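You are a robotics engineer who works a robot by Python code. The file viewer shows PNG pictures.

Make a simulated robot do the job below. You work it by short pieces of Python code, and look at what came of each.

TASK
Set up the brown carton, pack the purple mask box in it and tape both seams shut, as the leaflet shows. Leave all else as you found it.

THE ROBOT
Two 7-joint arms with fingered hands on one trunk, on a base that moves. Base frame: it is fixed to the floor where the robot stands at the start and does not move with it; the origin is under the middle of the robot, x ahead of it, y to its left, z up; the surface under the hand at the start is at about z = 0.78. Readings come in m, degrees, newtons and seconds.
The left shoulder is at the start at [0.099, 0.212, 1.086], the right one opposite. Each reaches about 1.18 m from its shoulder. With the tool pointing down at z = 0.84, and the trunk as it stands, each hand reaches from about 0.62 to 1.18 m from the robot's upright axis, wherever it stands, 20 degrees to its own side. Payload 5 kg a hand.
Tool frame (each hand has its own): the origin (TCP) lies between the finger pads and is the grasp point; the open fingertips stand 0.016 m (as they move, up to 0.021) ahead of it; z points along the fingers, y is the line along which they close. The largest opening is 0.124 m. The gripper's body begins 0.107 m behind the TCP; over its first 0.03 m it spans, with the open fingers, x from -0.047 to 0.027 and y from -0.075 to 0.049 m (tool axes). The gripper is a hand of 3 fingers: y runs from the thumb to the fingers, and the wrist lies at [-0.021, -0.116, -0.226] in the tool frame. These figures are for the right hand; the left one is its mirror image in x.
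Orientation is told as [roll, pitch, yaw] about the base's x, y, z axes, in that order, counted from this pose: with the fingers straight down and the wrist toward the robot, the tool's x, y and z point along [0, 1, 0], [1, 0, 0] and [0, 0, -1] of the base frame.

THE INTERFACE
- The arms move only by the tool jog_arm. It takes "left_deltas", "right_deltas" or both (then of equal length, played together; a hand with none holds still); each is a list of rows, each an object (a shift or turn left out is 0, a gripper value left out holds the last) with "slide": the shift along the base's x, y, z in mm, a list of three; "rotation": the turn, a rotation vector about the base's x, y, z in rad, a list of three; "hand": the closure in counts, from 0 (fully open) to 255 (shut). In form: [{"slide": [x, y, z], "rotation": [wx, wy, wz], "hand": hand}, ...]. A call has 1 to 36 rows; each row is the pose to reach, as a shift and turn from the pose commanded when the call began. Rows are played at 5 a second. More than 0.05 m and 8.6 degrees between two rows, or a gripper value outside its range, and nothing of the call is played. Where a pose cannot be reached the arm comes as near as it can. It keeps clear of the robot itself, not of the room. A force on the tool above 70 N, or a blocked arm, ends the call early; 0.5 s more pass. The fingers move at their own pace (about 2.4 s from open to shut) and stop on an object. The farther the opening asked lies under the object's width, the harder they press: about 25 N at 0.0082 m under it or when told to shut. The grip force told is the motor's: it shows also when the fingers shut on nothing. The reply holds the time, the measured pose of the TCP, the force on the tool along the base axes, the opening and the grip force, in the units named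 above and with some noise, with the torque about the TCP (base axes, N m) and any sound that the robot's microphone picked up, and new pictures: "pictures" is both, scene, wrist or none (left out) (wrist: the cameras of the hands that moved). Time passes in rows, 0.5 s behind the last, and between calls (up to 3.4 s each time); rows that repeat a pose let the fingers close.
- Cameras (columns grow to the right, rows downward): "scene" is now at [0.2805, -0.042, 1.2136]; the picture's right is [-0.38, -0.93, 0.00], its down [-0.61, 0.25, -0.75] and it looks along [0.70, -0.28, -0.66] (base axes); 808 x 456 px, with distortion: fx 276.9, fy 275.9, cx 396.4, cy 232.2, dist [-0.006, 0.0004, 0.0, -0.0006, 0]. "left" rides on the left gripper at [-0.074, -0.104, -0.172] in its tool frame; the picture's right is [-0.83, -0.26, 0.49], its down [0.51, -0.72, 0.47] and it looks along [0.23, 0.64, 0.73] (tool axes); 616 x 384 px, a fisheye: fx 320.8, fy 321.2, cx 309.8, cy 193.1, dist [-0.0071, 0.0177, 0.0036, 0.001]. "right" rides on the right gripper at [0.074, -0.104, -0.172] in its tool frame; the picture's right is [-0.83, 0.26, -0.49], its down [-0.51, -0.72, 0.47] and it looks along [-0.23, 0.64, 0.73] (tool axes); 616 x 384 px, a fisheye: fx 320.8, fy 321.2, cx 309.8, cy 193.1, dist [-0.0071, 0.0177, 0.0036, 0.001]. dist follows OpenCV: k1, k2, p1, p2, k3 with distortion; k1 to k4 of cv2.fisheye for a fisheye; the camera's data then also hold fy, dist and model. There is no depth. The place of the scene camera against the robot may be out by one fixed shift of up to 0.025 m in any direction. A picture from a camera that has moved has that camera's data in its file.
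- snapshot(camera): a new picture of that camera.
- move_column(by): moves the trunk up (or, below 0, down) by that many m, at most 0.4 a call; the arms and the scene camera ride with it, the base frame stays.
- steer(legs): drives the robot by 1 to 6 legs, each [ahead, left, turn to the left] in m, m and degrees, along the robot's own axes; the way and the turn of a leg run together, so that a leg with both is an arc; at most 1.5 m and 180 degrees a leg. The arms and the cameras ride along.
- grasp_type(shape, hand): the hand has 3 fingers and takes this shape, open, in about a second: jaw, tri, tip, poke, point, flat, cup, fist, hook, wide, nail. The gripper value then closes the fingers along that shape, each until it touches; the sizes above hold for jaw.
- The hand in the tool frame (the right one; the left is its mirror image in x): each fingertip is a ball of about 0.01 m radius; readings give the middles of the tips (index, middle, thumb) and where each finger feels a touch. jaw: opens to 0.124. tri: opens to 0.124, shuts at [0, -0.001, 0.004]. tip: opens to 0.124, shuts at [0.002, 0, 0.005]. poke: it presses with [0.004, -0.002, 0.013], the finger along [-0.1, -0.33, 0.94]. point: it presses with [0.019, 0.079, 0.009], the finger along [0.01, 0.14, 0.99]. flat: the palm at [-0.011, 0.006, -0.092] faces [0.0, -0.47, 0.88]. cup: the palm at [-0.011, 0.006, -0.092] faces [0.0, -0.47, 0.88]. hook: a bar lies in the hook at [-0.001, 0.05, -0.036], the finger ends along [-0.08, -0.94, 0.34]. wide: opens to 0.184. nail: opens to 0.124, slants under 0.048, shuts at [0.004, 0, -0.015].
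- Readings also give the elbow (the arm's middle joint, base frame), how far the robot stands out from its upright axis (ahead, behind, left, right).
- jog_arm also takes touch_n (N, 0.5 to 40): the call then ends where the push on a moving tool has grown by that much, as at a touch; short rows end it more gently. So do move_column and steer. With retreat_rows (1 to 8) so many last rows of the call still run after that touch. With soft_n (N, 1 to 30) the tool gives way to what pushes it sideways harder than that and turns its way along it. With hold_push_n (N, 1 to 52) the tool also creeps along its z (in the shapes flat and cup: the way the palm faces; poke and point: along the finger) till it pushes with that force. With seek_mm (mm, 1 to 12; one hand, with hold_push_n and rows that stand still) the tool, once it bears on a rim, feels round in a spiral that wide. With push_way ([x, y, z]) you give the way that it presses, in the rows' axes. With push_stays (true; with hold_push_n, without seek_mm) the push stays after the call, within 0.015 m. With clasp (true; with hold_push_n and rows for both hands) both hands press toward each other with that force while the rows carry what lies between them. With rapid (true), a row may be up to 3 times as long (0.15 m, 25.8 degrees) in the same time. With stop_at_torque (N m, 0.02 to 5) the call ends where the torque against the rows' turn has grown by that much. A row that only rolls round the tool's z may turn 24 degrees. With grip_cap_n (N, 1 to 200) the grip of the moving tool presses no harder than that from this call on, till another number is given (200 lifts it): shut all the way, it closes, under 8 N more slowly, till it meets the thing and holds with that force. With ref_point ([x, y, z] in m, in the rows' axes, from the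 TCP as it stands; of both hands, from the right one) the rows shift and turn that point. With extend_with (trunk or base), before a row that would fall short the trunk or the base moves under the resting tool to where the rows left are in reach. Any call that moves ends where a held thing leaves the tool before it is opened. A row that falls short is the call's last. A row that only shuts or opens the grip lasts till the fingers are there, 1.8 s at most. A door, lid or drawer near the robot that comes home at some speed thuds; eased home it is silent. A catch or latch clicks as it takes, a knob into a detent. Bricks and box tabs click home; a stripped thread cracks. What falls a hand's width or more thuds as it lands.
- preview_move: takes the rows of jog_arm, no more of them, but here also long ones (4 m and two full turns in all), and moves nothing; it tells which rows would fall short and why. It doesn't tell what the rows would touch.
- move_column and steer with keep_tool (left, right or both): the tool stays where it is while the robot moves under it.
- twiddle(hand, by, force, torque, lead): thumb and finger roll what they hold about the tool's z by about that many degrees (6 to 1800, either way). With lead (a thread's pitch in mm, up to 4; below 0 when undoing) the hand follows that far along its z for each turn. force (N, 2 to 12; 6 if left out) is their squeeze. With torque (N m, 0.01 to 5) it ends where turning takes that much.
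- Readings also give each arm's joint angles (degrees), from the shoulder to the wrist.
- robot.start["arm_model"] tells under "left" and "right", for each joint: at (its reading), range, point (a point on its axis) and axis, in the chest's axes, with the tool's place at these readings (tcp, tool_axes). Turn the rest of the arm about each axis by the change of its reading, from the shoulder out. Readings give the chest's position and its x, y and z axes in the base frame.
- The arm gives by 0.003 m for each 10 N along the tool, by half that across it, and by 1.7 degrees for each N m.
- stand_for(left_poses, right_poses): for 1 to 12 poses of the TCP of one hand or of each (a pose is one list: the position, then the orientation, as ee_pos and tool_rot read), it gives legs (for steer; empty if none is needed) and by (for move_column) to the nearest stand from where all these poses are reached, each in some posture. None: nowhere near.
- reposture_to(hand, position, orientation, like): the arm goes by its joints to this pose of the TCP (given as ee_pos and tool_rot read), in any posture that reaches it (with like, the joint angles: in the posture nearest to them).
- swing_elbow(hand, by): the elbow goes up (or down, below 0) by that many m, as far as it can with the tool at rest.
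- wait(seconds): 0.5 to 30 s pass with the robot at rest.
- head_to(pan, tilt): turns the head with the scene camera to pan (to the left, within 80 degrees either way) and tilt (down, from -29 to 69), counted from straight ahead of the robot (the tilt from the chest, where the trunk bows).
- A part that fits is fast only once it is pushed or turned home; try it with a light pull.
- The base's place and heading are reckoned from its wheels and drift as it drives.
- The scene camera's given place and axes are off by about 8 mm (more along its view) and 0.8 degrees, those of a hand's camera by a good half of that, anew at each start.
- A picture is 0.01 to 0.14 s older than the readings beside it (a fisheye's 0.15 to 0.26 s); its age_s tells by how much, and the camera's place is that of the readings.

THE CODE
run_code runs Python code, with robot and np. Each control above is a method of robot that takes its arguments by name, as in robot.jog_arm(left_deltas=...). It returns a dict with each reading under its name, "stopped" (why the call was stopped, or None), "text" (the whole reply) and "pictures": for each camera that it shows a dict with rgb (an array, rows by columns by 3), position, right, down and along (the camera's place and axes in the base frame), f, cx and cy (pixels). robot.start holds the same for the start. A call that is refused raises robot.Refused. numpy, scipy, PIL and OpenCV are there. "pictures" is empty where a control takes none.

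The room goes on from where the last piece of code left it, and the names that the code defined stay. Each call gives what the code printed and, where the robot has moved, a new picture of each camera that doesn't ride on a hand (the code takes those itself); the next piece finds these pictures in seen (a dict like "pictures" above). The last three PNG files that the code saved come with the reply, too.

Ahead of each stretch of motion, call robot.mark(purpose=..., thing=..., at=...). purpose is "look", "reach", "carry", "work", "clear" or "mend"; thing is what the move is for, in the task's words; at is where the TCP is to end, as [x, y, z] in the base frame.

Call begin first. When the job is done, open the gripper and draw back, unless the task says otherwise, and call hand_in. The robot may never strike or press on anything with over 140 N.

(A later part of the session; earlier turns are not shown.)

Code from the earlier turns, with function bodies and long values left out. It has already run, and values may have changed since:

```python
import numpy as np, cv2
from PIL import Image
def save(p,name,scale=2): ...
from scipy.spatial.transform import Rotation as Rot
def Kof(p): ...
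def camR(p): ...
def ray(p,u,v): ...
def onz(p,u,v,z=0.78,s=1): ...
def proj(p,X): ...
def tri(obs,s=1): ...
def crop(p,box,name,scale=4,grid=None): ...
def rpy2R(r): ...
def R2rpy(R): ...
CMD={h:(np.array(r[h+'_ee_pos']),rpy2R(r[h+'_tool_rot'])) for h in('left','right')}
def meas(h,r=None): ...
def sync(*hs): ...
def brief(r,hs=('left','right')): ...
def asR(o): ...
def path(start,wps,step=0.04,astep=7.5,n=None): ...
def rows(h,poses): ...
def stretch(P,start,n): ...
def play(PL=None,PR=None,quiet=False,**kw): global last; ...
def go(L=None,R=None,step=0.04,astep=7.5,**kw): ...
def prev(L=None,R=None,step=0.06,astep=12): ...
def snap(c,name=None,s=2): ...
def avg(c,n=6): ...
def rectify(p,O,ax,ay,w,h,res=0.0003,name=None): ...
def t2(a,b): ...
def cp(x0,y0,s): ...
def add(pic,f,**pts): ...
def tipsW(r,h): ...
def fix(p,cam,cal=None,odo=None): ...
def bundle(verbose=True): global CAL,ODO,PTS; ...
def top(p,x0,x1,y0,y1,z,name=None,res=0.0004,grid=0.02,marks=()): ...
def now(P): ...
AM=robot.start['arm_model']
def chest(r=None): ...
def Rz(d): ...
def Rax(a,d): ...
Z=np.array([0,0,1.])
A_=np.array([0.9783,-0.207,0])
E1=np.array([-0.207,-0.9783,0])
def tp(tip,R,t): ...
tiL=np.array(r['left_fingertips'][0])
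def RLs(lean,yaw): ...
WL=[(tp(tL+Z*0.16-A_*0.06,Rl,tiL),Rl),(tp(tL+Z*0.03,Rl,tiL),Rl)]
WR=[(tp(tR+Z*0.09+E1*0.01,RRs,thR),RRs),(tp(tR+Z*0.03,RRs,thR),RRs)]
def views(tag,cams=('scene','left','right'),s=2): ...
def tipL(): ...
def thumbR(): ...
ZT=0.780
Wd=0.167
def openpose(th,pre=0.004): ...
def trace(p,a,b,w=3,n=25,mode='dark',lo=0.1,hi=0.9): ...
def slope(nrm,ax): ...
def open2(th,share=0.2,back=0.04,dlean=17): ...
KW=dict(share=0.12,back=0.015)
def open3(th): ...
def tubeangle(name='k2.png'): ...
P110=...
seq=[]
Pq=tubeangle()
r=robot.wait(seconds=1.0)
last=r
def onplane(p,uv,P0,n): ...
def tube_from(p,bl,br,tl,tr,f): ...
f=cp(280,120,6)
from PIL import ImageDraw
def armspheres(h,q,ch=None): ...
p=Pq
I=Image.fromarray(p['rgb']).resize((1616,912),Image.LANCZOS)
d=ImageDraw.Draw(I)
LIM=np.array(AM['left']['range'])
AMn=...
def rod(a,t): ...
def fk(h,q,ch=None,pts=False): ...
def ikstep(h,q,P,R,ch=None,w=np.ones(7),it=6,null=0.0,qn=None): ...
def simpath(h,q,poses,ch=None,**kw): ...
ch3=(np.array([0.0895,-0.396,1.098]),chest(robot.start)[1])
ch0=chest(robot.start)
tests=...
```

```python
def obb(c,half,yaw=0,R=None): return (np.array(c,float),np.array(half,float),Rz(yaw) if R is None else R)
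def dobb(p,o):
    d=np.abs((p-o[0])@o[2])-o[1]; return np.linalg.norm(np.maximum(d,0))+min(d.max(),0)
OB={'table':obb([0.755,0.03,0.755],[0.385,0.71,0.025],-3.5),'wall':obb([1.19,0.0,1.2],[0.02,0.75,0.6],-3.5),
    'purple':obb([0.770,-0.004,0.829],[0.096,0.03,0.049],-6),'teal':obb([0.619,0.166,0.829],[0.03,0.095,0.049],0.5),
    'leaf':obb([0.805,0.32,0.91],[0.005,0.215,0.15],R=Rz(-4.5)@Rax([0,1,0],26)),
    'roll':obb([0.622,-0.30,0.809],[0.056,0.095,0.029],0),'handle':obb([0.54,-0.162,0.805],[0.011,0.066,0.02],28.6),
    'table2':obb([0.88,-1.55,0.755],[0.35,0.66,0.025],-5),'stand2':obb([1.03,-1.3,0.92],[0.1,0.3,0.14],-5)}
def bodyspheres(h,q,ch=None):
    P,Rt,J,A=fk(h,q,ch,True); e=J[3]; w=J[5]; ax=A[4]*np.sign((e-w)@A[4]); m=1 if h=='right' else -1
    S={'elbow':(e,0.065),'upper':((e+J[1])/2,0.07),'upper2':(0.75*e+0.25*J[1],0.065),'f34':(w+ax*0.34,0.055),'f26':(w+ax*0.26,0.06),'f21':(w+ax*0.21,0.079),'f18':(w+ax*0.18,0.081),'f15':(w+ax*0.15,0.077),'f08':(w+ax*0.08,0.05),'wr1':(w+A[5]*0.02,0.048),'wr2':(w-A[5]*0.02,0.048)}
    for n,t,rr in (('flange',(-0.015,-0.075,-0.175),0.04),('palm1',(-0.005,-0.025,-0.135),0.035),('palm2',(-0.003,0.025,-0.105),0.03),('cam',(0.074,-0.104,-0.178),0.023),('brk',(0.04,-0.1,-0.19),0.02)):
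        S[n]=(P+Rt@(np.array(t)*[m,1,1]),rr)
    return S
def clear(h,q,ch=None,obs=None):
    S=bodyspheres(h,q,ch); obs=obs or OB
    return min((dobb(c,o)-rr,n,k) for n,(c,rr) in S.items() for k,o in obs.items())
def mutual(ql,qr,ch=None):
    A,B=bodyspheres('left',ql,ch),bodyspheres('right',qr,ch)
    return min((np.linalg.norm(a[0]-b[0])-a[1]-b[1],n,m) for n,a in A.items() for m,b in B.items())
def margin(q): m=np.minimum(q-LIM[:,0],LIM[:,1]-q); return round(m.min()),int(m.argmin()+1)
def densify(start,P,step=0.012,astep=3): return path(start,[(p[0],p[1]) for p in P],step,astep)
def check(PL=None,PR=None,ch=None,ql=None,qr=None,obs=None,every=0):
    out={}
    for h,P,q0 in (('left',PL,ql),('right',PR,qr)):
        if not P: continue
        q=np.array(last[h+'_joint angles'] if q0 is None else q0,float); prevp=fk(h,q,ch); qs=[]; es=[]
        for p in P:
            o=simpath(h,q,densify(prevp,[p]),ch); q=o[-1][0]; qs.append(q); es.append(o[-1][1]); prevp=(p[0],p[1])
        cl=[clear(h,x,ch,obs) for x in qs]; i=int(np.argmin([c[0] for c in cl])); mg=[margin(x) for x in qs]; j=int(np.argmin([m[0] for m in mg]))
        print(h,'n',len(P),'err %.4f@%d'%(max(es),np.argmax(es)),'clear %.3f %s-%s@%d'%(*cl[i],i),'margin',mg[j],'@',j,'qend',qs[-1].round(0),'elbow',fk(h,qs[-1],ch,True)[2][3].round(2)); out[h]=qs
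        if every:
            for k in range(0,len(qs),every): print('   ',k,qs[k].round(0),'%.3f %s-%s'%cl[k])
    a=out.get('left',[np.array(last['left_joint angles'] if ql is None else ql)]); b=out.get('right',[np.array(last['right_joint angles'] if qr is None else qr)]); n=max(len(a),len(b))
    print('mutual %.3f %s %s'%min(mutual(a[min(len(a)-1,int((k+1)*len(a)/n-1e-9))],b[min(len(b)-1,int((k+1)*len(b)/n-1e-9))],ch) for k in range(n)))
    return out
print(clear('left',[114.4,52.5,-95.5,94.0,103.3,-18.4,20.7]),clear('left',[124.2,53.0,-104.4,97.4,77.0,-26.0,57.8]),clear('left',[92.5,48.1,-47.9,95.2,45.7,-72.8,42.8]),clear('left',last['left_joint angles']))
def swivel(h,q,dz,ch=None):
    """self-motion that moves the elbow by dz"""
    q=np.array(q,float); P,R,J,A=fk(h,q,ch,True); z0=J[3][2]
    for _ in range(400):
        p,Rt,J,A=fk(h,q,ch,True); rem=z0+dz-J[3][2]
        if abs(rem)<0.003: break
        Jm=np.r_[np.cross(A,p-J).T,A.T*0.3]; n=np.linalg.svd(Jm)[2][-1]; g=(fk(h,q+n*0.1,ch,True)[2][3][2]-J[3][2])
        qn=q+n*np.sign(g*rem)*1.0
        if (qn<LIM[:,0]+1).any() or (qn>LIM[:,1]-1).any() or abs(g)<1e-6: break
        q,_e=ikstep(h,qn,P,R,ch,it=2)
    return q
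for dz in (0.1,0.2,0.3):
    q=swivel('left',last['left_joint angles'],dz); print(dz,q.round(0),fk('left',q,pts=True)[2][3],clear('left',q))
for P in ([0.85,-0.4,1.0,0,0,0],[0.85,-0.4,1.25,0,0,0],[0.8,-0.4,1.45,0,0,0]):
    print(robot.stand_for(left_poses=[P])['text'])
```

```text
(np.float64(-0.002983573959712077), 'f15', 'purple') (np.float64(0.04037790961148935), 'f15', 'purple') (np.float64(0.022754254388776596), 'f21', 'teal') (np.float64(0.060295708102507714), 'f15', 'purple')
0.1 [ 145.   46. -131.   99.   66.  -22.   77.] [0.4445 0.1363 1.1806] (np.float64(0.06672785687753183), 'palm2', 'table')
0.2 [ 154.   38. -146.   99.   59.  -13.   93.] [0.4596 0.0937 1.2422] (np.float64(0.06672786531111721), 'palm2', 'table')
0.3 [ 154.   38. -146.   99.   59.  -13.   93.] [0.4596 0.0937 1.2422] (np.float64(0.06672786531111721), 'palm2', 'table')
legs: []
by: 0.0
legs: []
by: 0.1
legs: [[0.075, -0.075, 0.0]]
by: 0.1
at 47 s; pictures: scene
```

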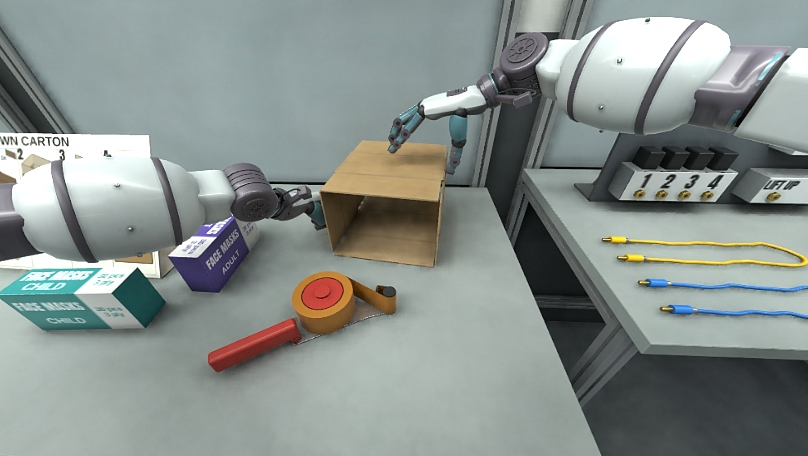

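```python
c_,C_=chest()
for h in('left','right'):
    q=np.array(last[h+'_joint angles'],float); P,R=fk(h,q)
    for dy in np.linspace(0,0.2,21):
        ch=(c_+[0,dy,0],C_); q,e=ikstep(h,q,P,R,ch)
        if round(dy*100)%5==0: print(h,round(dy,2),q.round(0),'%.4f'%e,'%.3f %s %s'%clear(h,q,ch),fk(h,q,ch,True)[2][3])
Rg=rpy2R([0,0,28.6])
print(robot.stand_for(right_poses=[[0.553,-0.196,0.812,0,0,28.6]])['text'])
print(robot.stand_for(right_poses=[[0.553,-0.196,0.812,0,0,28.6],[0.553,-0.196,0.95,0,0,28.6],[1.0,-0.38,1.12,90,0,0],[0.58,-0.38,1.0,90,-55,0]],left_poses=[[0.77,0,0.85,0,0,-95],[0.85,-0.38,1.0,-20,0,0]])['text'])
```

```text
left 0.0 [ 126.   52. -104.   99.   66.  -36.   64.] 0.0000 0.060 f15 purple [0.4239 0.1687 1.082 ]
left 0.05 [ 126.   48. -103.  100.   61.  -38.   71.] 0.0000 0.057 f15 purple [0.4486 0.1945 1.0785]
left 0.1 [ 125.   44. -102.  100.   57.  -41.   76.] 0.0000 0.055 f15 purple [0.4731 0.2165 1.0744]
left 0.15 [ 124.   39. -101.   99.   55.  -43.   81.] 0.0000 0.053 f15 purple [0.4966 0.2348 1.0702]
left 0.2 [ 124.   34. -101.   97.   53.  -45.   85.] 0.0000 0.051 f15 purple [0.5183 0.2496 1.0662]
right 0.0 [-44. 143.  81.  74. 142. -52. -58.] 0.0000 0.199 wr1 wall [ 0.4972 -0.8707  1.1524]
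right 0.05 [-45. 140.  82.  73. 143. -55. -61.] 0.0000 0.200 wr1 wall [ 0.4819 -0.8437  1.1473]
right 0.1 [-45. 137.  83.  72. 144. -59. -64.] 0.0000 0.201 wr1 wall [ 0.4674 -0.8131  1.1426]
right 0.15 [-46. 134.  83.  69. 145. -63. -67.] 0.0000 0.202 wr1 wall [ 0.4545 -0.7788  1.1385]
right 0.2 [-46. 132.  84.  66. 146. -67. -70.] 0.0000 0.203 wr1 wall [ 0.4438 -0.7408  1.1349]
legs: []
by: 0.0
legs: [[0.075, 0.0, 0.0]]
by: 0.0
at 50 s; pictures: scene
```

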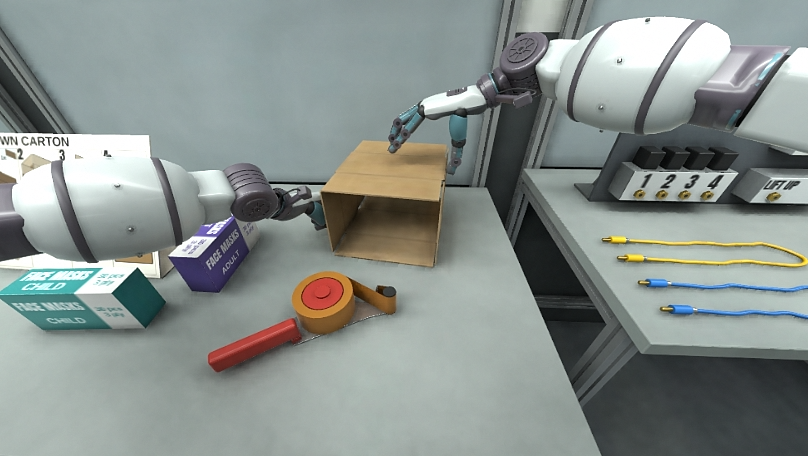

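```python
robot.mark(purpose='work',thing='brown carton',at=[0.89,-0.457,0.977])
r=robot.steer(legs=[[0.02,0.16,0]],keep_tool='both'); last=r; brief(r); print(r['robot x, y, heading'],r['chest position'],r['chest axes'])
if not r['stopped']:
    r=robot.move_column(by=0.10,keep_tool='both'); last=r; brief(r); print(r['robot x, y, heading'],r['chest position'],r['chest axes'],r['head pan, tilt'],r['trunk travel left (down, up)'])
sync(); print(clear('left',last['left_joint angles']))
```

```text
t 53.5 stopped: None
  left [0.8553, -0.2359, 0.7802] [-22.0, -2.1, -3.6] F [-0.4, 0.5, -0.2] T [-0.03, -0.01, -0.01] gap 0.1192 gf 0.0 q [124.8, 39.3, -101.6, 102.2, 52.3, -44.9, 84.4] el [0.5109, 0.2478, 1.0704]
  right [0.8893, -0.4564, 0.9774] [0.0, -18.2, 78.1] F [-0.8, -1.6, -0.9] T [0.02, 0.01, -0.01] gap 0.1117 gf 0.0 q [-44.5, 131.2, 82.9, 73.8, 144.5, -62.0, -65.8] el [0.4589, -0.791, 1.1368]
  > left_touch: [-, -, [-0.0329, 0.0089, -0.0285]]
  > right_touch: [-, -, [0.001, -0.0592, 0.0044]]
[0.0214, -0.2396, -0.3] [0.1052, -0.2394, 1.0986] [[0.8078, -0.0023, -0.5894], [0.0027, 1.0, -0.0001], [0.5894, -0.0015, 0.8078]]
t 55.8 stopped: None
  left [0.8557, -0.236, 0.7794] [-21.9, -2.0, -3.5] F [-0.6, 0.6, -0.1] T [0.0, 0.01, 0.01] gap 0.1192 gf 0.0 q [113.7, 36.3, -104.5, 95.4, 45.2, -38.6, 87.2] el [0.5053, 0.2249, 1.1199]
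  right [0.8905, -0.4569, 0.9757] [0.1, -18.2, 78.1] F [0.0, -0.1, -0.1] T [-0.02, -0.01, 0.04] gap 0.1117 gf 0.1 q [-55.8, 133.1, 81.3, 70.5, 146.3, -58.5, -73.2] el [0.4527, -0.7745, 1.1945]
  > left_touch: [-, -, [-0.0321, 0.0093, -0.03]]
  > right_touch: [-, -, [0.0018, -0.0587, 0.0048]]
[0.0215, -0.2395, -0.3] [0.0871, -0.2388, 1.1916] [[0.8552, -0.0024, -0.5183], [0.0028, 1.0, 0.0], [0.5183, -0.0015, 0.8552]] [-0.1, 38.0] [-0.376, 0.188]
(np.float64(0.06657942601320191), 'palm2', 'table')
at 56 s; pictures: scene
```

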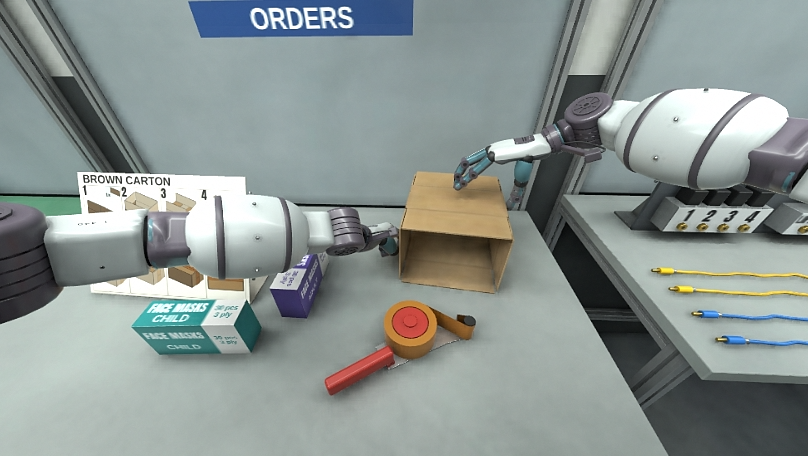

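```python
print(last['right_fingertips'])
Pq=fix(snap('scene'),'scene'); crop(Pq,(370,150,550,310),'k2.png',6,10)
th_=np.array(last['right_fingertips'][2]); cth=thumbR(); print(cth)
def RR(l): return Rax(A_,l)@rpy2R([0,0,78.1])
P1=[(tp(cth,RR(l),th_),RR(l),None) for l in np.linspace(18.2,1,9)[1:]]
print([ (P1[k][0]+P1[k][1]@np.array(last['right_fingertips'][1])).round(4) for k in (-3,-2,-1)])
p0=P1[-2][0]
P2=[(p0+Wd*(-E1*np.sin(np.radians(f))+Z*(np.cos(np.radians(f))-1)),P1[-2][1],None) for f in np.linspace(0,60,13)[1:]]
o=check(None,P1+P2,every=3)
RLw=rpy2R([0,-10,-15])
PLw=path(CMD['left'],[(CMD['left'][0]+[-0.01,0.035,0.03],None),([0.76,-0.12,0.97],RLw)])
o=check(PLw,None)
```

```text
[[0.0086, 0.0711, 0.0042], [-0.0157, 0.0714, 0.0053], [0.0011, -0.0677, 0.0021]]
[ 0.8763 -0.519   0.9526]
[array([ 0.9214, -0.3866,  0.9622]), array([ 0.9214, -0.3863,  0.957 ]), array([ 0.9214, -0.3863,  0.9518])]
right n 20 err 0.0443@18 clear 0.172 palm2-table@19 margin (0, 2) @ 17 qend [-59. 147.  79.  69. 126. -51. -56.] elbow [ 0.52 -0.68  1.17]
    0 [-55. 134.  80.  71. 145. -59. -72.] 0.203 wr1-wall
    3 [-52. 136.  76.  71. 140. -59. -68.] 0.198 wr1-wall
    6 [-50. 138.  73.  70. 136. -60. -64.] 0.193 wr1-wall
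    9 [-50. 140.  73.  70. 136. -59. -62.] 0.189 wr1-wall
    12 [-51. 144.  73.  69. 135. -56. -61.] 0.182 wr1-wall
    15 [-65. 146.  95.  68. 115. -63. -52.] 0.175 wr1-wall
    18 [-58. 147.  79.  67. 127. -52. -55.] 0.177 wr1-wall
mutual 0.105 palm2 palm2
left n 7 err 0.0000@1 clear 0.079 flange-purple@1 margin (23, 4) @ 6 qend [ 135.   52. -108.  121.   49.  -56.   70.] elbow [0.42 0.33 1.25]
mutual 0.257 cam palm2
at 58 s; pictures: k2.png
```

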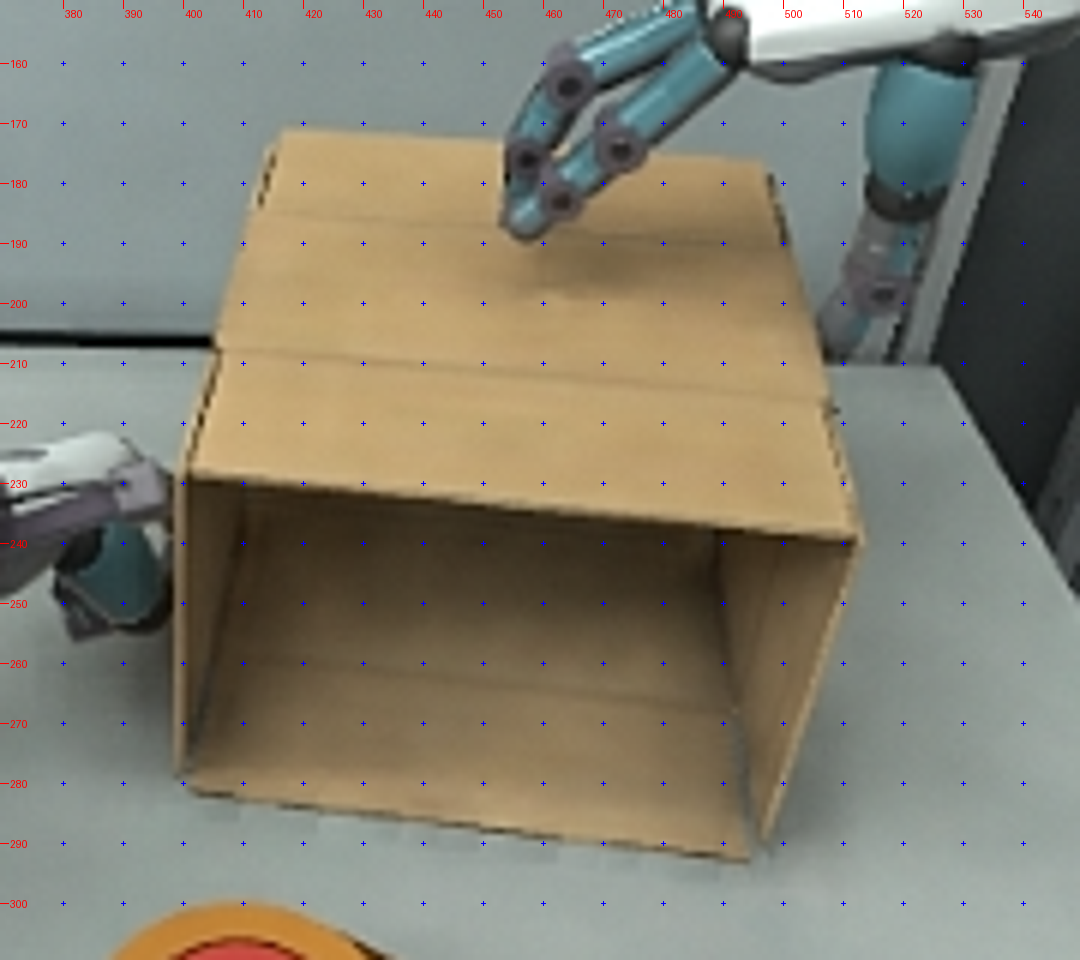

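```python
ix_=np.array(last['right_fingertips'][0]); md_=np.array(last['right_fingertips'][1])
def RR(l,p=0): return Rax(E1,p)@Rax(A_,l)@rpy2R([0,0,78.1])
print(RR(3,25)[:,2])
for pp in (20,30,40):
    P1=[(tp(cth,RR(18.2+(2-18.2)*s,pp*s),th_),RR(18.2+(2-18.2)*s,pp*s),None) for s in np.linspace(0,1,9)[1:]]
    print(pp,[(P1[-1][0]+P1[-1][1]@t).round(4) for t in (ix_,md_)])
    p0=P1[-1][0]
    P2=[(p0+Wd*(-E1*np.sin(np.radians(f))+Z*(np.cos(np.radians(f))-1)),P1[-1][1],None) for f in np.linspace(0,62,13)[1:]]
    o=check(None,P1+P2)
```

```text
[ 0.4237 -0.0362 -0.9051]
20 [array([ 0.8971, -0.3815,  0.9525]), array([ 0.9199, -0.386 ,  0.9598])]
right n 20 err 0.0000@3 clear 0.159 palm2-table@19 margin (1, 2) @ 18 qend [-53. 146.  69.  82. 111. -31. -49.] elbow [ 0.52 -0.69  1.21]
mutual 0.068 palm2 palm2
30 [array([ 0.8972, -0.3815,  0.9511]), array([ 0.9184, -0.3857,  0.9623])]
right n 20 err 0.0000@18 clear 0.138 cam-roll@19 margin (1, 2) @ 18 qend [-48. 146.  60.  88.  94. -19. -34.] elbow [ 0.51 -0.7   1.24]
mutual 0.059 palm2 palm2
40 [array([ 0.8976, -0.3816,  0.9498]), array([ 0.9166, -0.3853,  0.9646])]
right n 20 err 0.0000@13 clear 0.105 cam-roll@19 margin (4, 2) @ 19 qend [-52. 143.  65.  94.  57. -20.  -8.] elbow [ 0.5  -0.72  1.21]
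mutual 0.047 palm1 palm2
at 58 s; pictures: none, as the robot has not moved
```

```python
P1=[(tp(cth,RR(l,p),th_),RR(l,p),None) for l,p in ((17.5,6),(16.5,12),(15.5,18),(14.5,24),(13,30),(11.5,36),(10,36),(9,36),(8.2,36),(7.4,36),(6.6,36),(5.8,36),(5,36))]
print([round((p[0]+p[1]@ix_)[2],4) for p in P1])
r=play(None,P1[:7]); 
r=play(None,P1[7:],touch_n=3)
print([t.round(4) for t in tipsW(last,'right')])
```

```text
[np.float64(0.9913), np.float64(0.9876), np.float64(0.9836), np.float64(0.9794), np.float64(0.974), np.float64(0.9688), np.float64(0.9659), np.float64(0.964), np.float64(0.9624), np.float64(0.9609), np.float64(0.9593), np.float64(0.9577), np.float64(0.9562)]
t 61.6 stopped: None
  right [0.8828, -0.4536, 0.9654] [-36.9, -8.1, 83.9] F [-0.2, -1.0, 0.9] T [-0.06, 0.02, 0.04] gap 0.1117 gf 0.0 q [-47.5, 123.9, 69.6, 97.6, 115.1, -23.3, -69.1] el [0.3958, -0.8319, 1.2279]
  > left_touch: [-, -, [-0.0334, 0.0098, -0.0293]]
  > right_touch: [-, -, [0.0018, -0.0591, 0.0024]]
  > right joints allow a turn about the tool's z of: [10.0, -160.0]
t 63.2 stopped: stopped in row 5 (right hand): the force on the tool changed by as much as was asked; the commanded pose now lies on the row's line, as far along as the tool got
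  right [0.8827, -0.4536, 0.9655] [-36.4, -5.7, 82.4] F [-1.8, -0.3, 3.4] T [0.2, -0.04, 0.08] gap 0.1164 gf 0.0 q [-43.9, 125.3, 65.4, 98.1, 110.3, -22.8, -62.3] el [0.3994, -0.8227, 1.247]
  > right_touch: [[0.0132, 0.0687, 0.0099], -, -]
  > right joints allow a turn about the tool's z of: [10.0, -160.0]
  > stopped in row 5 (right hand): the force on the tool changed by as much as was asked; the commanded pose now lies on the row's line, as far along as the tool got
[array([ 0.888 , -0.382 ,  0.9643]), array([ 0.9077, -0.3858,  0.9776]), array([ 0.874 , -0.5245,  0.9563])]
at 63 s; pictures: scene
```

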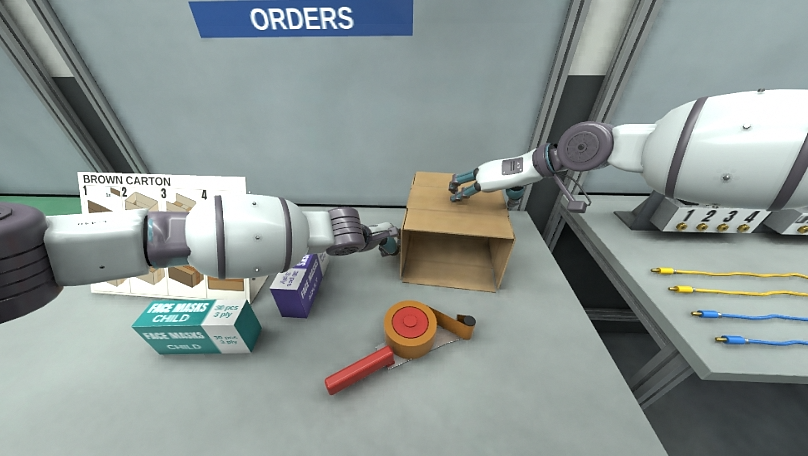

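```python
sync()
p0,Rs=CMD['right']; ph0=np.radians(-2)
def stroke(f): 
    f=np.radians(f); return (p0+Wd*(-E1*(np.sin(f)-np.sin(ph0))+Z*(np.cos(f)-np.cos(ph0)))-Z*0.0012,Rs,None)
PLw=path(CMD['left'],[(CMD['left'][0]+[-0.005,0.025,0.025],None),(CMD['left'][0]+[-0.02,0.07,0.10],[-15,-8,-15]),([0.76,-0.13,0.98],[-5,-25,-35])],step=0.035)
PRs=[stroke(-2)]*2+[stroke(f) for f in (0,3,7,11,15,19,23,27,30,30,30,30)]
PLw=PLw+[PLw[-1]]*(len(PRs)-len(PLw))
o=check(PLw,PRs)
r=play(PLw,PRs)
Pq=fix(snap('scene'),'scene'); crop(Pq,(340,150,550,310),'k2.png',5,10)
```

```text
left n 14 err 0.0000@8 clear 0.080 palm2-table@0 margin (23, 4) @ 8 qend [ 131.   61. -109.  121.   45.  -25.   56.] elbow [0.37 0.37 1.22]
right n 14 err 0.0000@10 clear 0.184 cam-roll@13 margin (11, 2) @ 10 qend [-42. 136.  58.  96. 101. -15. -46.] elbow [ 0.46 -0.76  1.27]
mutual 0.185 cam palm2
t 68.6 stopped: None
  left [0.7595, -0.1296, 0.9795] [-5.1, -25.1, -35.0] F [-0.1, 0.2, 0.2] T [0.01, -0.01, 0.01] gap 0.1192 gf 0.0 q [131.1, 60.7, -108.6, 120.3, 44.8, -24.7, 56.3] el [0.3686, 0.3702, 1.2178]
  right [0.901, -0.3632, 0.941] [-36.3, -5.9, 82.4] F [0.6, -0.4, 3.5] T [0.17, -0.07, -0.03] gap 0.1162 gf 0.0 q [-41.7, 136.2, 57.9, 96.4, 100.0, -14.6, -45.5] el [0.4576, -0.762, 1.2718]
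  > left_mean force: [-0.01, 0.38, -0.4]
  > right_mean force: [-0.23, 0.75, 3.03]
  > right_touch: [[0.0131, 0.0696, 0.0109], -, -]
  > left joints allow a turn about the tool's z of: [10.0, -140.0]
  > right joints allow a turn about the tool's z of: [0.0, -70.0]
at 69 s; pictures: scene, k2.png
```

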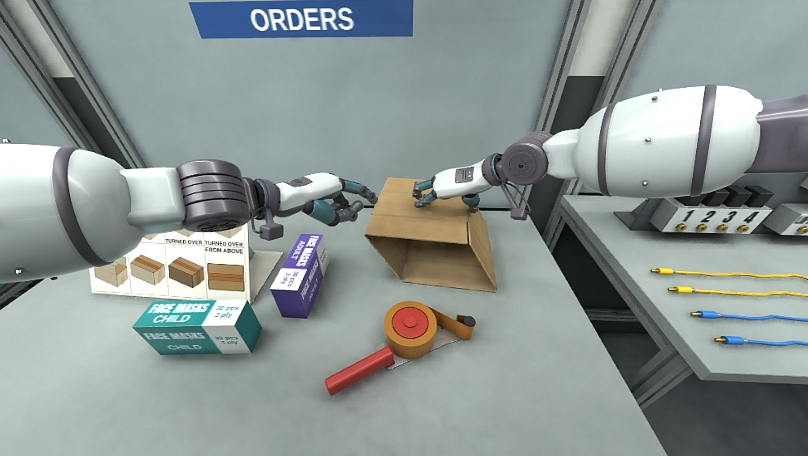

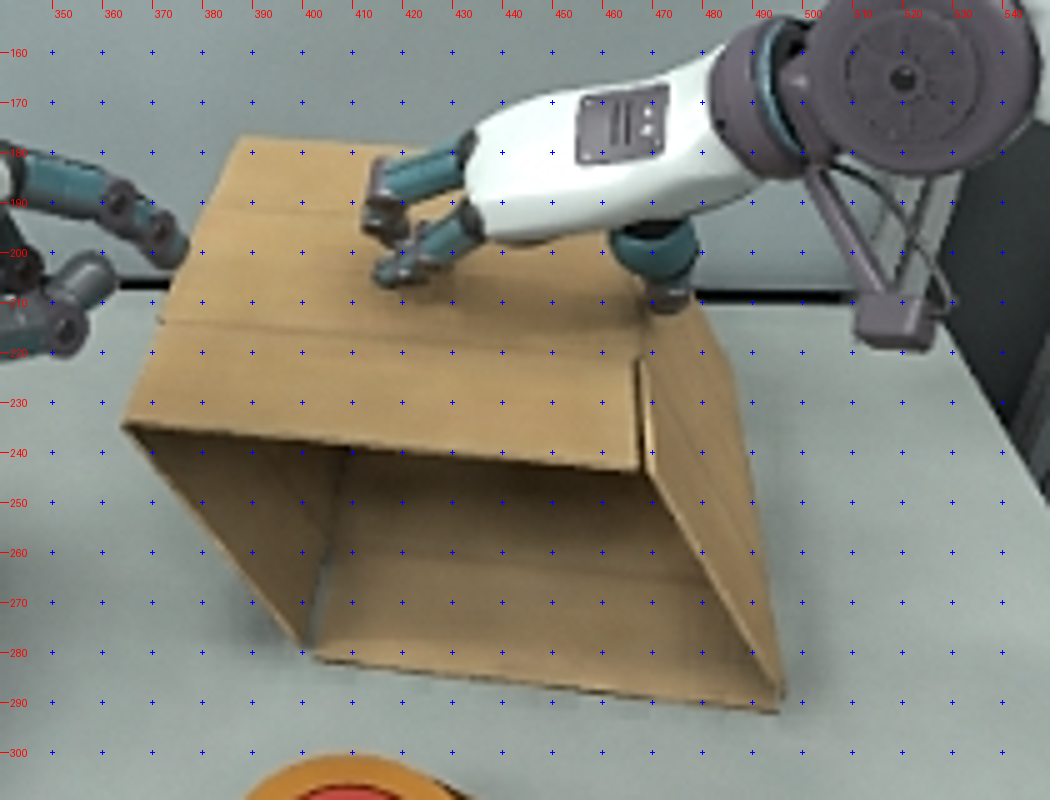

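```python
PRs=[stroke(f) for f in (34,38,42,46,50,54,57,60,62,62,62,62,62)]
o=check(None,PRs)
_=robot.preview_move(right_deltas=rows('right',PRs)); print(_['text'])
if 'every row' in _['text']:
    r=play(None,PRs)
    Pq=fix(snap('scene'),'scene'); crop(Pq,(320,150,550,310),'k2.png',5,10)
```

```text
right n 13 err 0.0000@7 clear 0.116 cam-roll@8 margin (2, 2) @ 6 qend [-45. 145.  53.  92.  79.  -7. -21.] elbow [ 0.5  -0.7   1.26]
mutual 0.176 palm2 palm2
every row is in reach
right fingertips at the last pose, as now bent (base frame): [[0.92, -0.228, 0.874], [0.941, -0.234, 0.887], [0.906, -0.373, 0.866]]
t 73.8 stopped: None
  right [0.9149, -0.3043, 0.9083] [-38.0, -7.3, 82.4] F [5.2, -17.8, 56.9] T [0.7, -0.19, -0.02] gap 0.1163 gf 0.1 q [-47.6, 141.9, 61.2, 93.2, 79.2, -12.1, -25.6] el [0.4947, -0.7219, 1.238]
  > left_mean force: [0.0, 0.16, -0.34]
  > right_mean force: [-0.61, -18.21, 54.64]
  > right_touch: [[0.0096, 0.0732, 0.0062], -, [-0.0008, -0.072, 0.0054]]
  > right joints allow a turn about the tool's z of: [0.0, 0.0]
at 74 s; pictures: scene, k2.png
```

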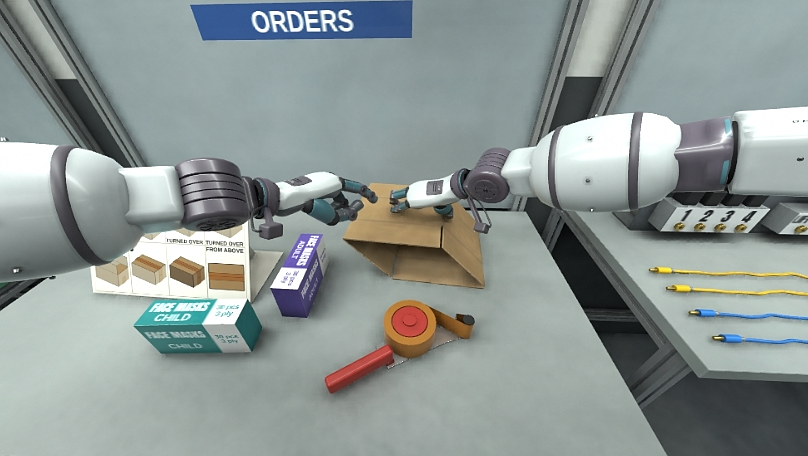

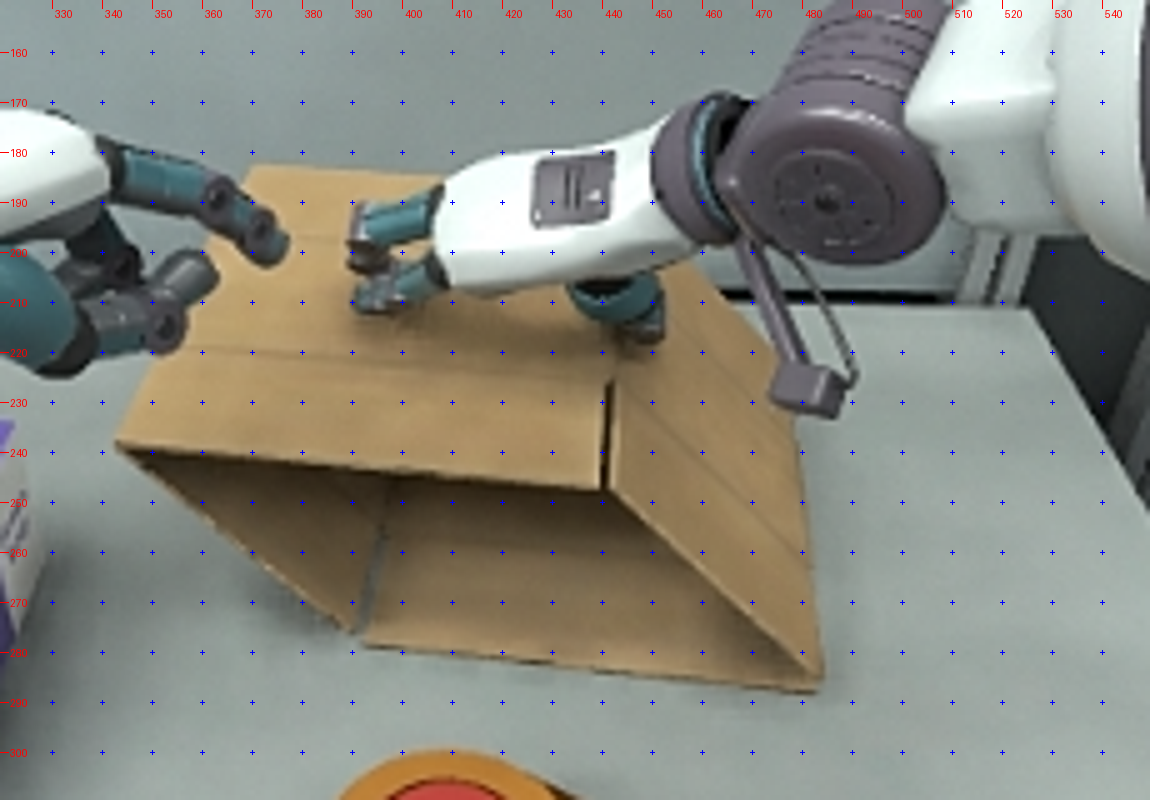

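```python
tube_from(Pq,(365,645),(818,691),(116,440),(603,489),cp(320,150,5))
robot.mark(purpose='mend',thing='brown carton',at=[0.89,-0.42,0.965])
pm,Rm=meas('right'); 
def back(f,f0=45): 
    f=np.radians(f); f0=np.radians(f0); return (pm+Wd*(-E1*(np.sin(f)-np.sin(f0))+Z*(np.cos(f)-np.cos(f0)))+Z*0.002,Rs,None)
PRs=[back(45),back(45),back(42),back(38),back(34),back(30),back(30),back(30),back(30)]
r=play(None,PRs)
Pq=fix(snap('scene'),'scene'); crop(Pq,(320,150,550,310),'k2.png',5,10)
```

```text
[ 0.7884 -0.2241  0.783 ] [ 0.7516 -0.4546  0.783 ] [ 0.8073 -0.1057  0.9088] [ 0.7704 -0.337   0.9045] theta 134.00693170678727 len 0.23340737468569808 0.17190389366496678 yaw -9.060963896467713
t 76.3 stopped: None
  right [0.9086, -0.3353, 0.9353] [-36.3, -5.3, 82.2] F [-0.1, -0.3, 0.5] T [0.05, -0.01, 0.03] gap 0.1181 gf 0.1 q [-45.1, 138.5, 61.9, 95.0, 91.8, -16.6, -37.9] el [0.4731, -0.7451, 1.2614]
  > left_mean force: [-0.11, 0.16, -0.06]
  > right_mean force: [-0.54, -0.36, 0.15]
  > right_touch: [[0.0126, 0.07, 0.0118], -, [0.0041, -0.0641, 0.007]]
  > right joints allow a turn about the tool's z of: [0.0, 0.0]
at 76 s; pictures: scene, k2.png
```

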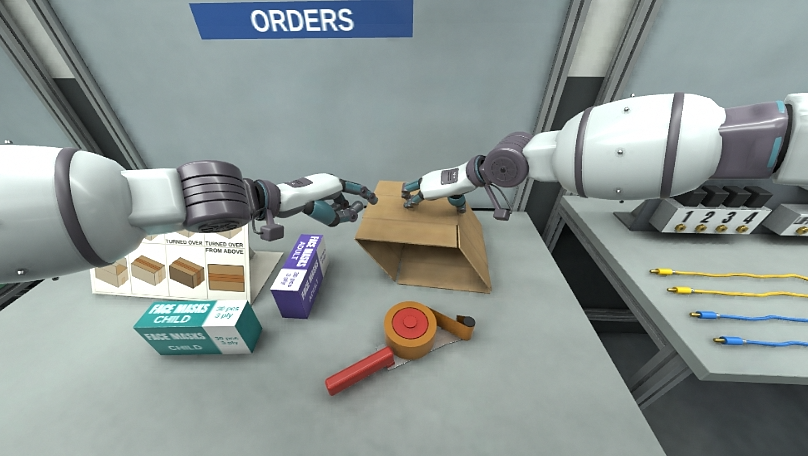

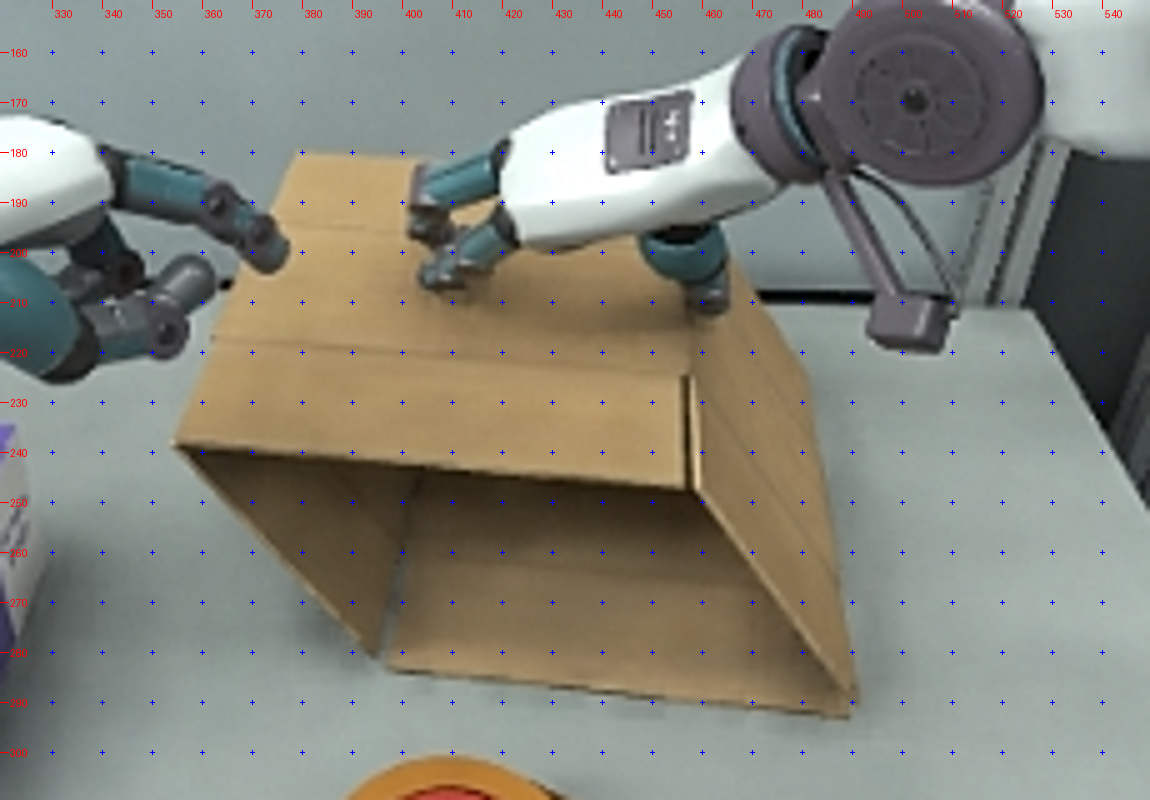

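```python
tube_from(Pq,(388,668),(848,716),(175,443),(690,488),cp(320,150,5))
robot.mark(purpose='work',thing='brown carton',at=[0.89,-0.42,0.965])
PRs=[back(f) for f in (26,22,18,14,10,6,2,-2,-4,-4,-4,-4)]
r=play(None,PRs,touch_n=6)
Pq=fix(snap('scene'),'scene'); crop(Pq,(340,150,550,310),'k2.png',5,10)
```

```text
[ 0.7752 -0.2352  0.783 ] [ 0.7386 -0.4649  0.783 ] [ 0.7908 -0.1368  0.9226] [ 0.7536 -0.3708  0.9224] theta 124.95183908343483 len 0.23261870608125418 0.17020292671688445 yaw -9.043254537542726
t 79.3 stopped: stopped in row 6 (right hand): the force on the tool changed by as much as was asked; the commanded pose now lies on the row's line, as far along as the tool got
  right [0.8973, -0.3827, 0.9615] [-36.5, -7.1, 81.9] F [0.3, 1.1, 4.8] T [0.41, -0.06, -0.08] gap 0.1177 gf 0.1 q [-45.4, 131.9, 65.2, 97.1, 100.2, -18.9, -48.7] el [0.4408, -0.7852, 1.2501]
  > right_touch: [[0.0133, 0.0671, 0.0143], -, [0.0024, -0.0649, 0.0048]]
  > right joints allow a turn about the tool's z of: [0.0, -80.0]
  > stopped in row 6 (right hand): the force on the tool changed by as much as was asked; the commanded pose now lies on the row's line, as far along as the tool got
at 79 s; pictures: scene, k2.png
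```

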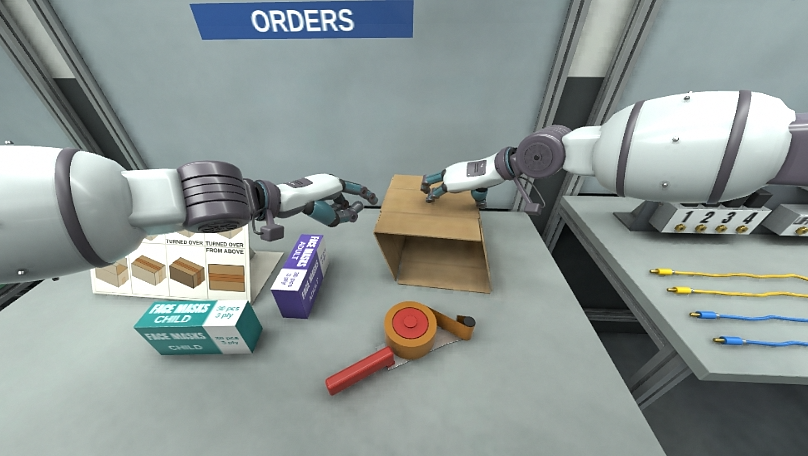

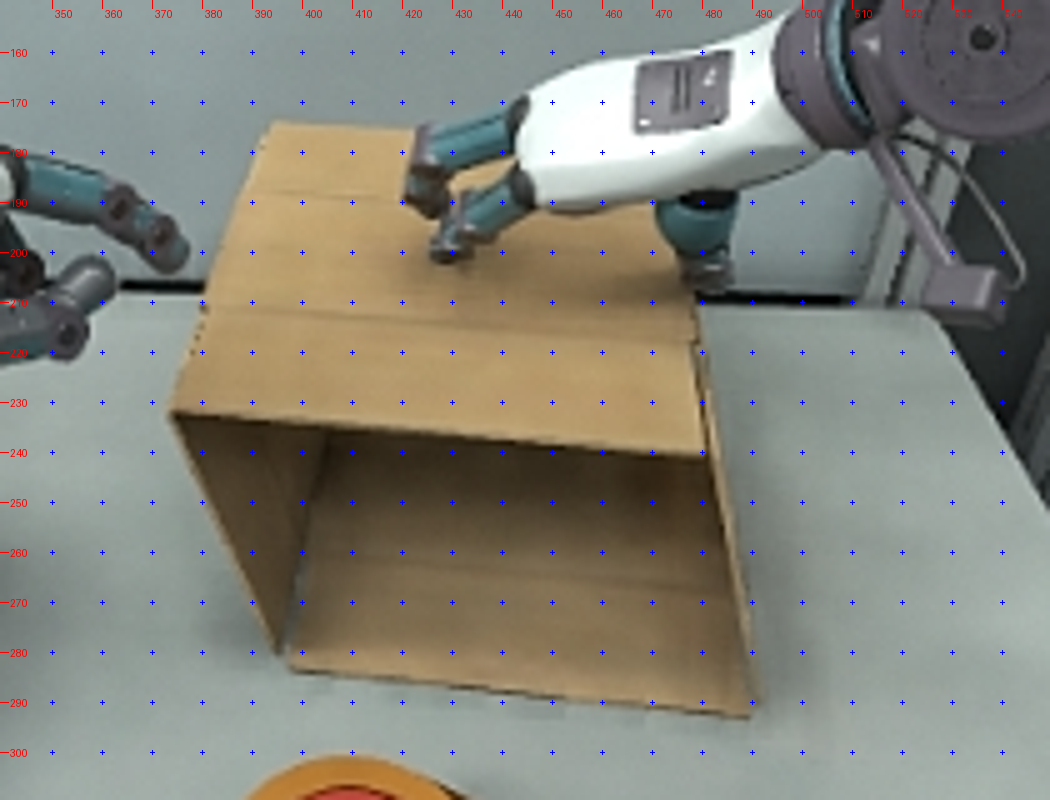

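```python
tube_from(Pq,(290,668),(749,716),(173,412),(707,456),cp(340,150,5))
p,R=CMD['right']
r=go(R=[(p+Z*0.008+E1*0.01,None,None,2),(p+Z*0.014+E1*0.06,None,None,5),(None,None,None,3)])
Pq=fix(snap('scene'),'scene'); crop(Pq,(340,150,550,310),'k2.png',5,10)
```

```text
[ 0.775  -0.2359  0.783 ] [ 0.7385 -0.4653  0.783 ] [ 0.7833 -0.1838  0.9458] [ 0.7462 -0.417   0.9461] theta 107.32984735472992 len 0.23228935807873258 0.1707131746438472 yaw -9.044720835460327
t 81.5 stopped: None
  right [0.8864, -0.4427, 0.9708] [-36.5, -6.1, 82.2] F [0.7, 0.5, 0.4] T [-0.02, -0.01, 0.03] gap 0.118 gf 0.1 q [-46.2, 125.6, 68.4, 98.0, 106.8, -23.5, -59.2] el [0.4041, -0.8198, 1.2429]
  > left_mean force: [-0.22, -0.15, 0.07]
  > right_mean force: [-0.42, -0.14, -0.11]
  > right joints allow a turn about the tool's z of: [10.0, -160.0]
at 82 s; pictures: scene, k2.png
```

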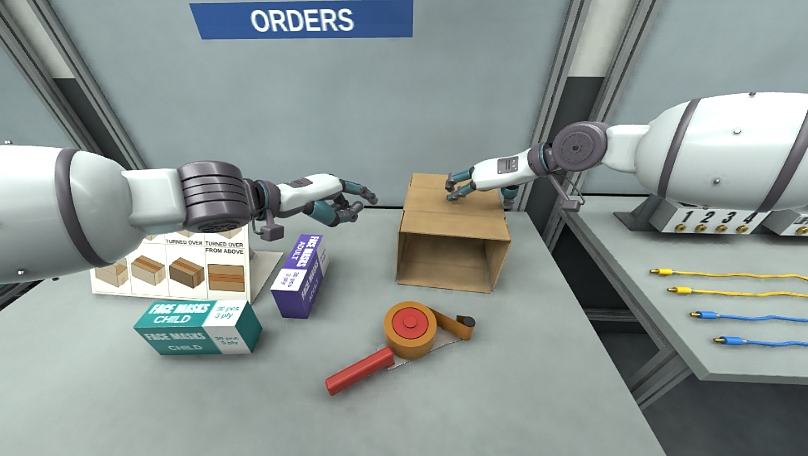

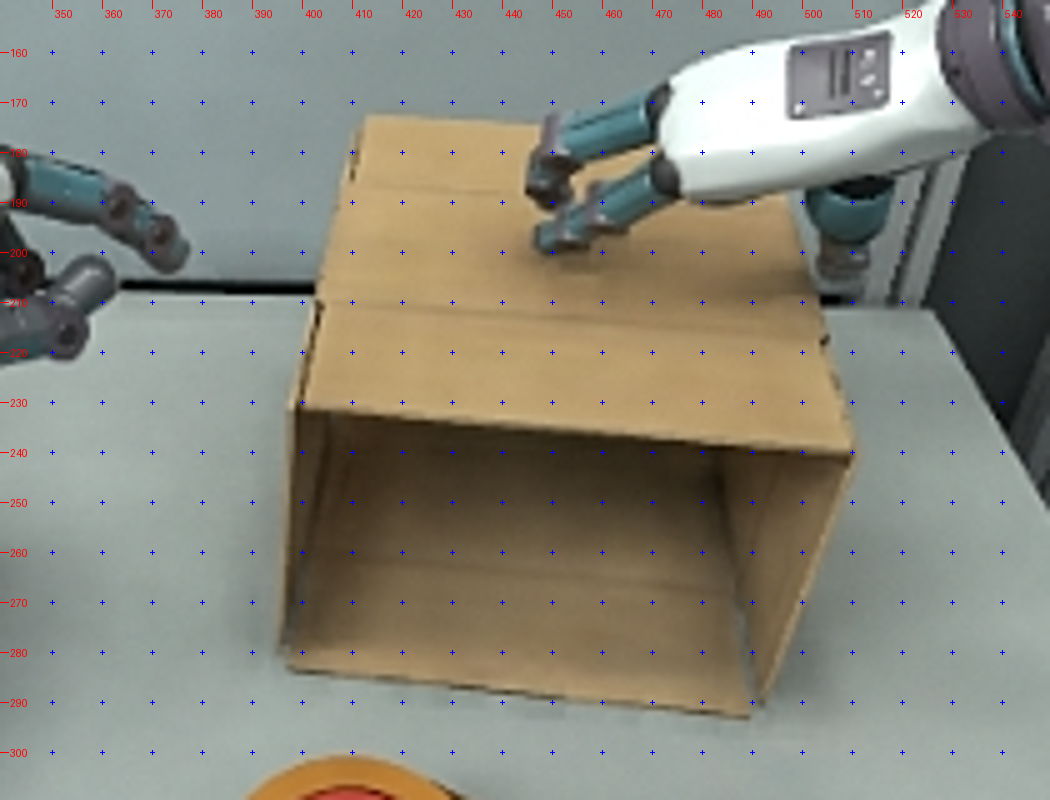

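```python
tube_from(Pq,(290,668),(749,716),(303,408),(850,453),cp(340,150,5))
def family(h,P,R,ch=None,n=60,seed=0):
    rng=np.random.default_rng(seed); sols=[]
    for _ in range(n):
        q=rng.uniform(LIM[:,0]+5,LIM[:,1]-5); q,e=ikstep(h,q,np.array(P),R,ch,it=60)
        if e<1e-3: sols.append(q)
    return sols
def showfam(h,P,R,ch=None,n=60,k=7):
    S=family(h,P,R,ch,n); S=[(fk(h,q,ch,True)[2][3][2],q) for q in S]; S.sort(key=lambda s:s[0])
    for br in (0,1):
        T=[s for s in S if (s[1][1]>90)==br and margin(s[1])[0]>=1]
        for i in sorted(set(np.linspace(0,len(T)-1,min(k,len(T))).astype(int))) if T else []:
            z,q=T[i]; print('  br',br,'elz %.2f'%z,q.round(0),margin(q),'%.3f %s %s'%clear(h,q,ch))
def gunR(al,psi=0):
    a=np.radians(al); return Rz(psi)@np.array([[-np.cos(a),0,np.sin(a)],[np.sin(a),0,np.cos(a)],[0,1,0]]).T
G_T=np.array([-0.185,-0.031,0.0])  # roller centre in tool frame
print(np.linalg.det(gunR(40)))
for nm,P,R in (('pick',[0.557,-0.20,0.812],rpy2R([0,0,28.6])),('start1',np.array([0.967,-0.38,0.94])-gunR(95)@G_T,gunR(95)),('end2',np.array([0.70,-0.38,0.845])-gunR(35)@G_T,gunR(35))):
    print(nm,np.round(P,3)); showfam('right',P,R,k=4)
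```

```text
[ 0.7751 -0.2361  0.783 ] [ 0.7386 -0.4653  0.783 ] [ 0.7741 -0.2427  0.9541] [ 0.7372 -0.4741  0.9541] theta 87.37348756786943 len 0.23208495236486043 0.1712989520628208 yaw -9.055936543116827
0.9999999999999998
pick [ 0.557 -0.2    0.812]
  br 0 elz 0.72 [  33.  -14.  -21.  134.   -6. -104.  -14.] (9, 2) 0.019 f26 table
  br 0 elz 0.84 [ 65.  29. -55. 134.  25. -94.  42.] (10, 4) -0.008 elbow table
  br 0 elz 1.02 [  96.   38.  -88.  134. -147.   79. -112.] (10, 4) 0.050 palm2 roll
  br 0 elz 1.41 [ 152.   10. -146.  134. -155.   46.  -51.] (1, 3) 0.050 palm2 roll
  br 1 elz 1.14 [-64. 144.  73. 134.  35. -70.  82.] (2, 1) 0.050 palm2 roll
  br 1 elz 1.15 [-62. 145.  71. 134.  35. -69.  84.] (2, 2) 0.050 palm2 roll
  br 1 elz 1.16 [-61. 145.  70. 134.  35. -68.  85.] (2, 2) 0.050 palm2 roll
  br 1 elz 1.17 [ -59.  146.   67.  134. -145.   67.  -93.] (1, 2) 0.050 palm2 roll
start1 [ 1.014 -0.38   1.122]
  br 0 elz 0.93 [ 84.   9.   6.  66.  74. -69.  37.] (32, 2) 0.071 palm2 wall
  br 0 elz 0.96 [  90.   -7.   34.   66. -131.   85. -152.] (16, 2) 0.065 elbow roll
  br 0 elz 1.08 [104.  41. -67.  66. 150. -32.  18.] (14, 5) 0.071 palm2 wall
  br 0 elz 1.32 [141.  -9. 142.  66. -46. -87. -27.] (5, 3) 0.071 palm2 wall
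  br 1 elz 1.19 [-57. 138.  76.  66.  19.  31. 168.] (4, 7) 0.071 palm2 wall
  br 1 elz 1.25 [ -47.  142.   55.   66. -135.  -36.  -27.] (5, 2) 0.071 palm2 wall
  br 1 elz 1.26 [ -44.  143.   50.   66. -129.  -37.  -30.] (4, 2) 0.071 palm2 wall
  br 1 elz 1.28 [ -42.  145.   44.   66. -122.  -40.  -32.] (2, 2) 0.071 palm2 wall
end2 [ 0.566 -0.38   0.977]
  br 0 elz 0.71 [ 30.  -1.  21. 117. 116. -75. -26.] (22, 2) -0.083 f21 table
  br 0 elz 0.75 [ 25.  24.   4. 117. 138. -54. -44.] (26, 5) -0.061 f21 table
  br 0 elz 1.03 [ 64.  70. -67. 117.  39.  52.  64.] (27, 4) 0.035 wr2 table
  br 0 elz 1.17 [ 126.   64. -141.  117.   61.   72.   45.] (6, 3) 0.040 wr2 table
  br 1 elz 1.15 [ -62.  113.   49.  117. -122.  -67. -132.] (4, 1) 0.039 wr1 table
  br 1 elz 1.17 [-56. 115.  41. 117.  61.  70.  46.] (10, 1) 0.040 wr2 table
  br 1 elz 1.19 [-52. 118.  35. 117.  63.  74.  44.] (14, 1) 0.041 wr2 table
  br 1 elz 1.27 [ -39.  137.   10.  117. -104.  -94. -144.] (10, 2) 0.040 wr2 table
at 82 s; pictures: none, as the robot has not moved
```

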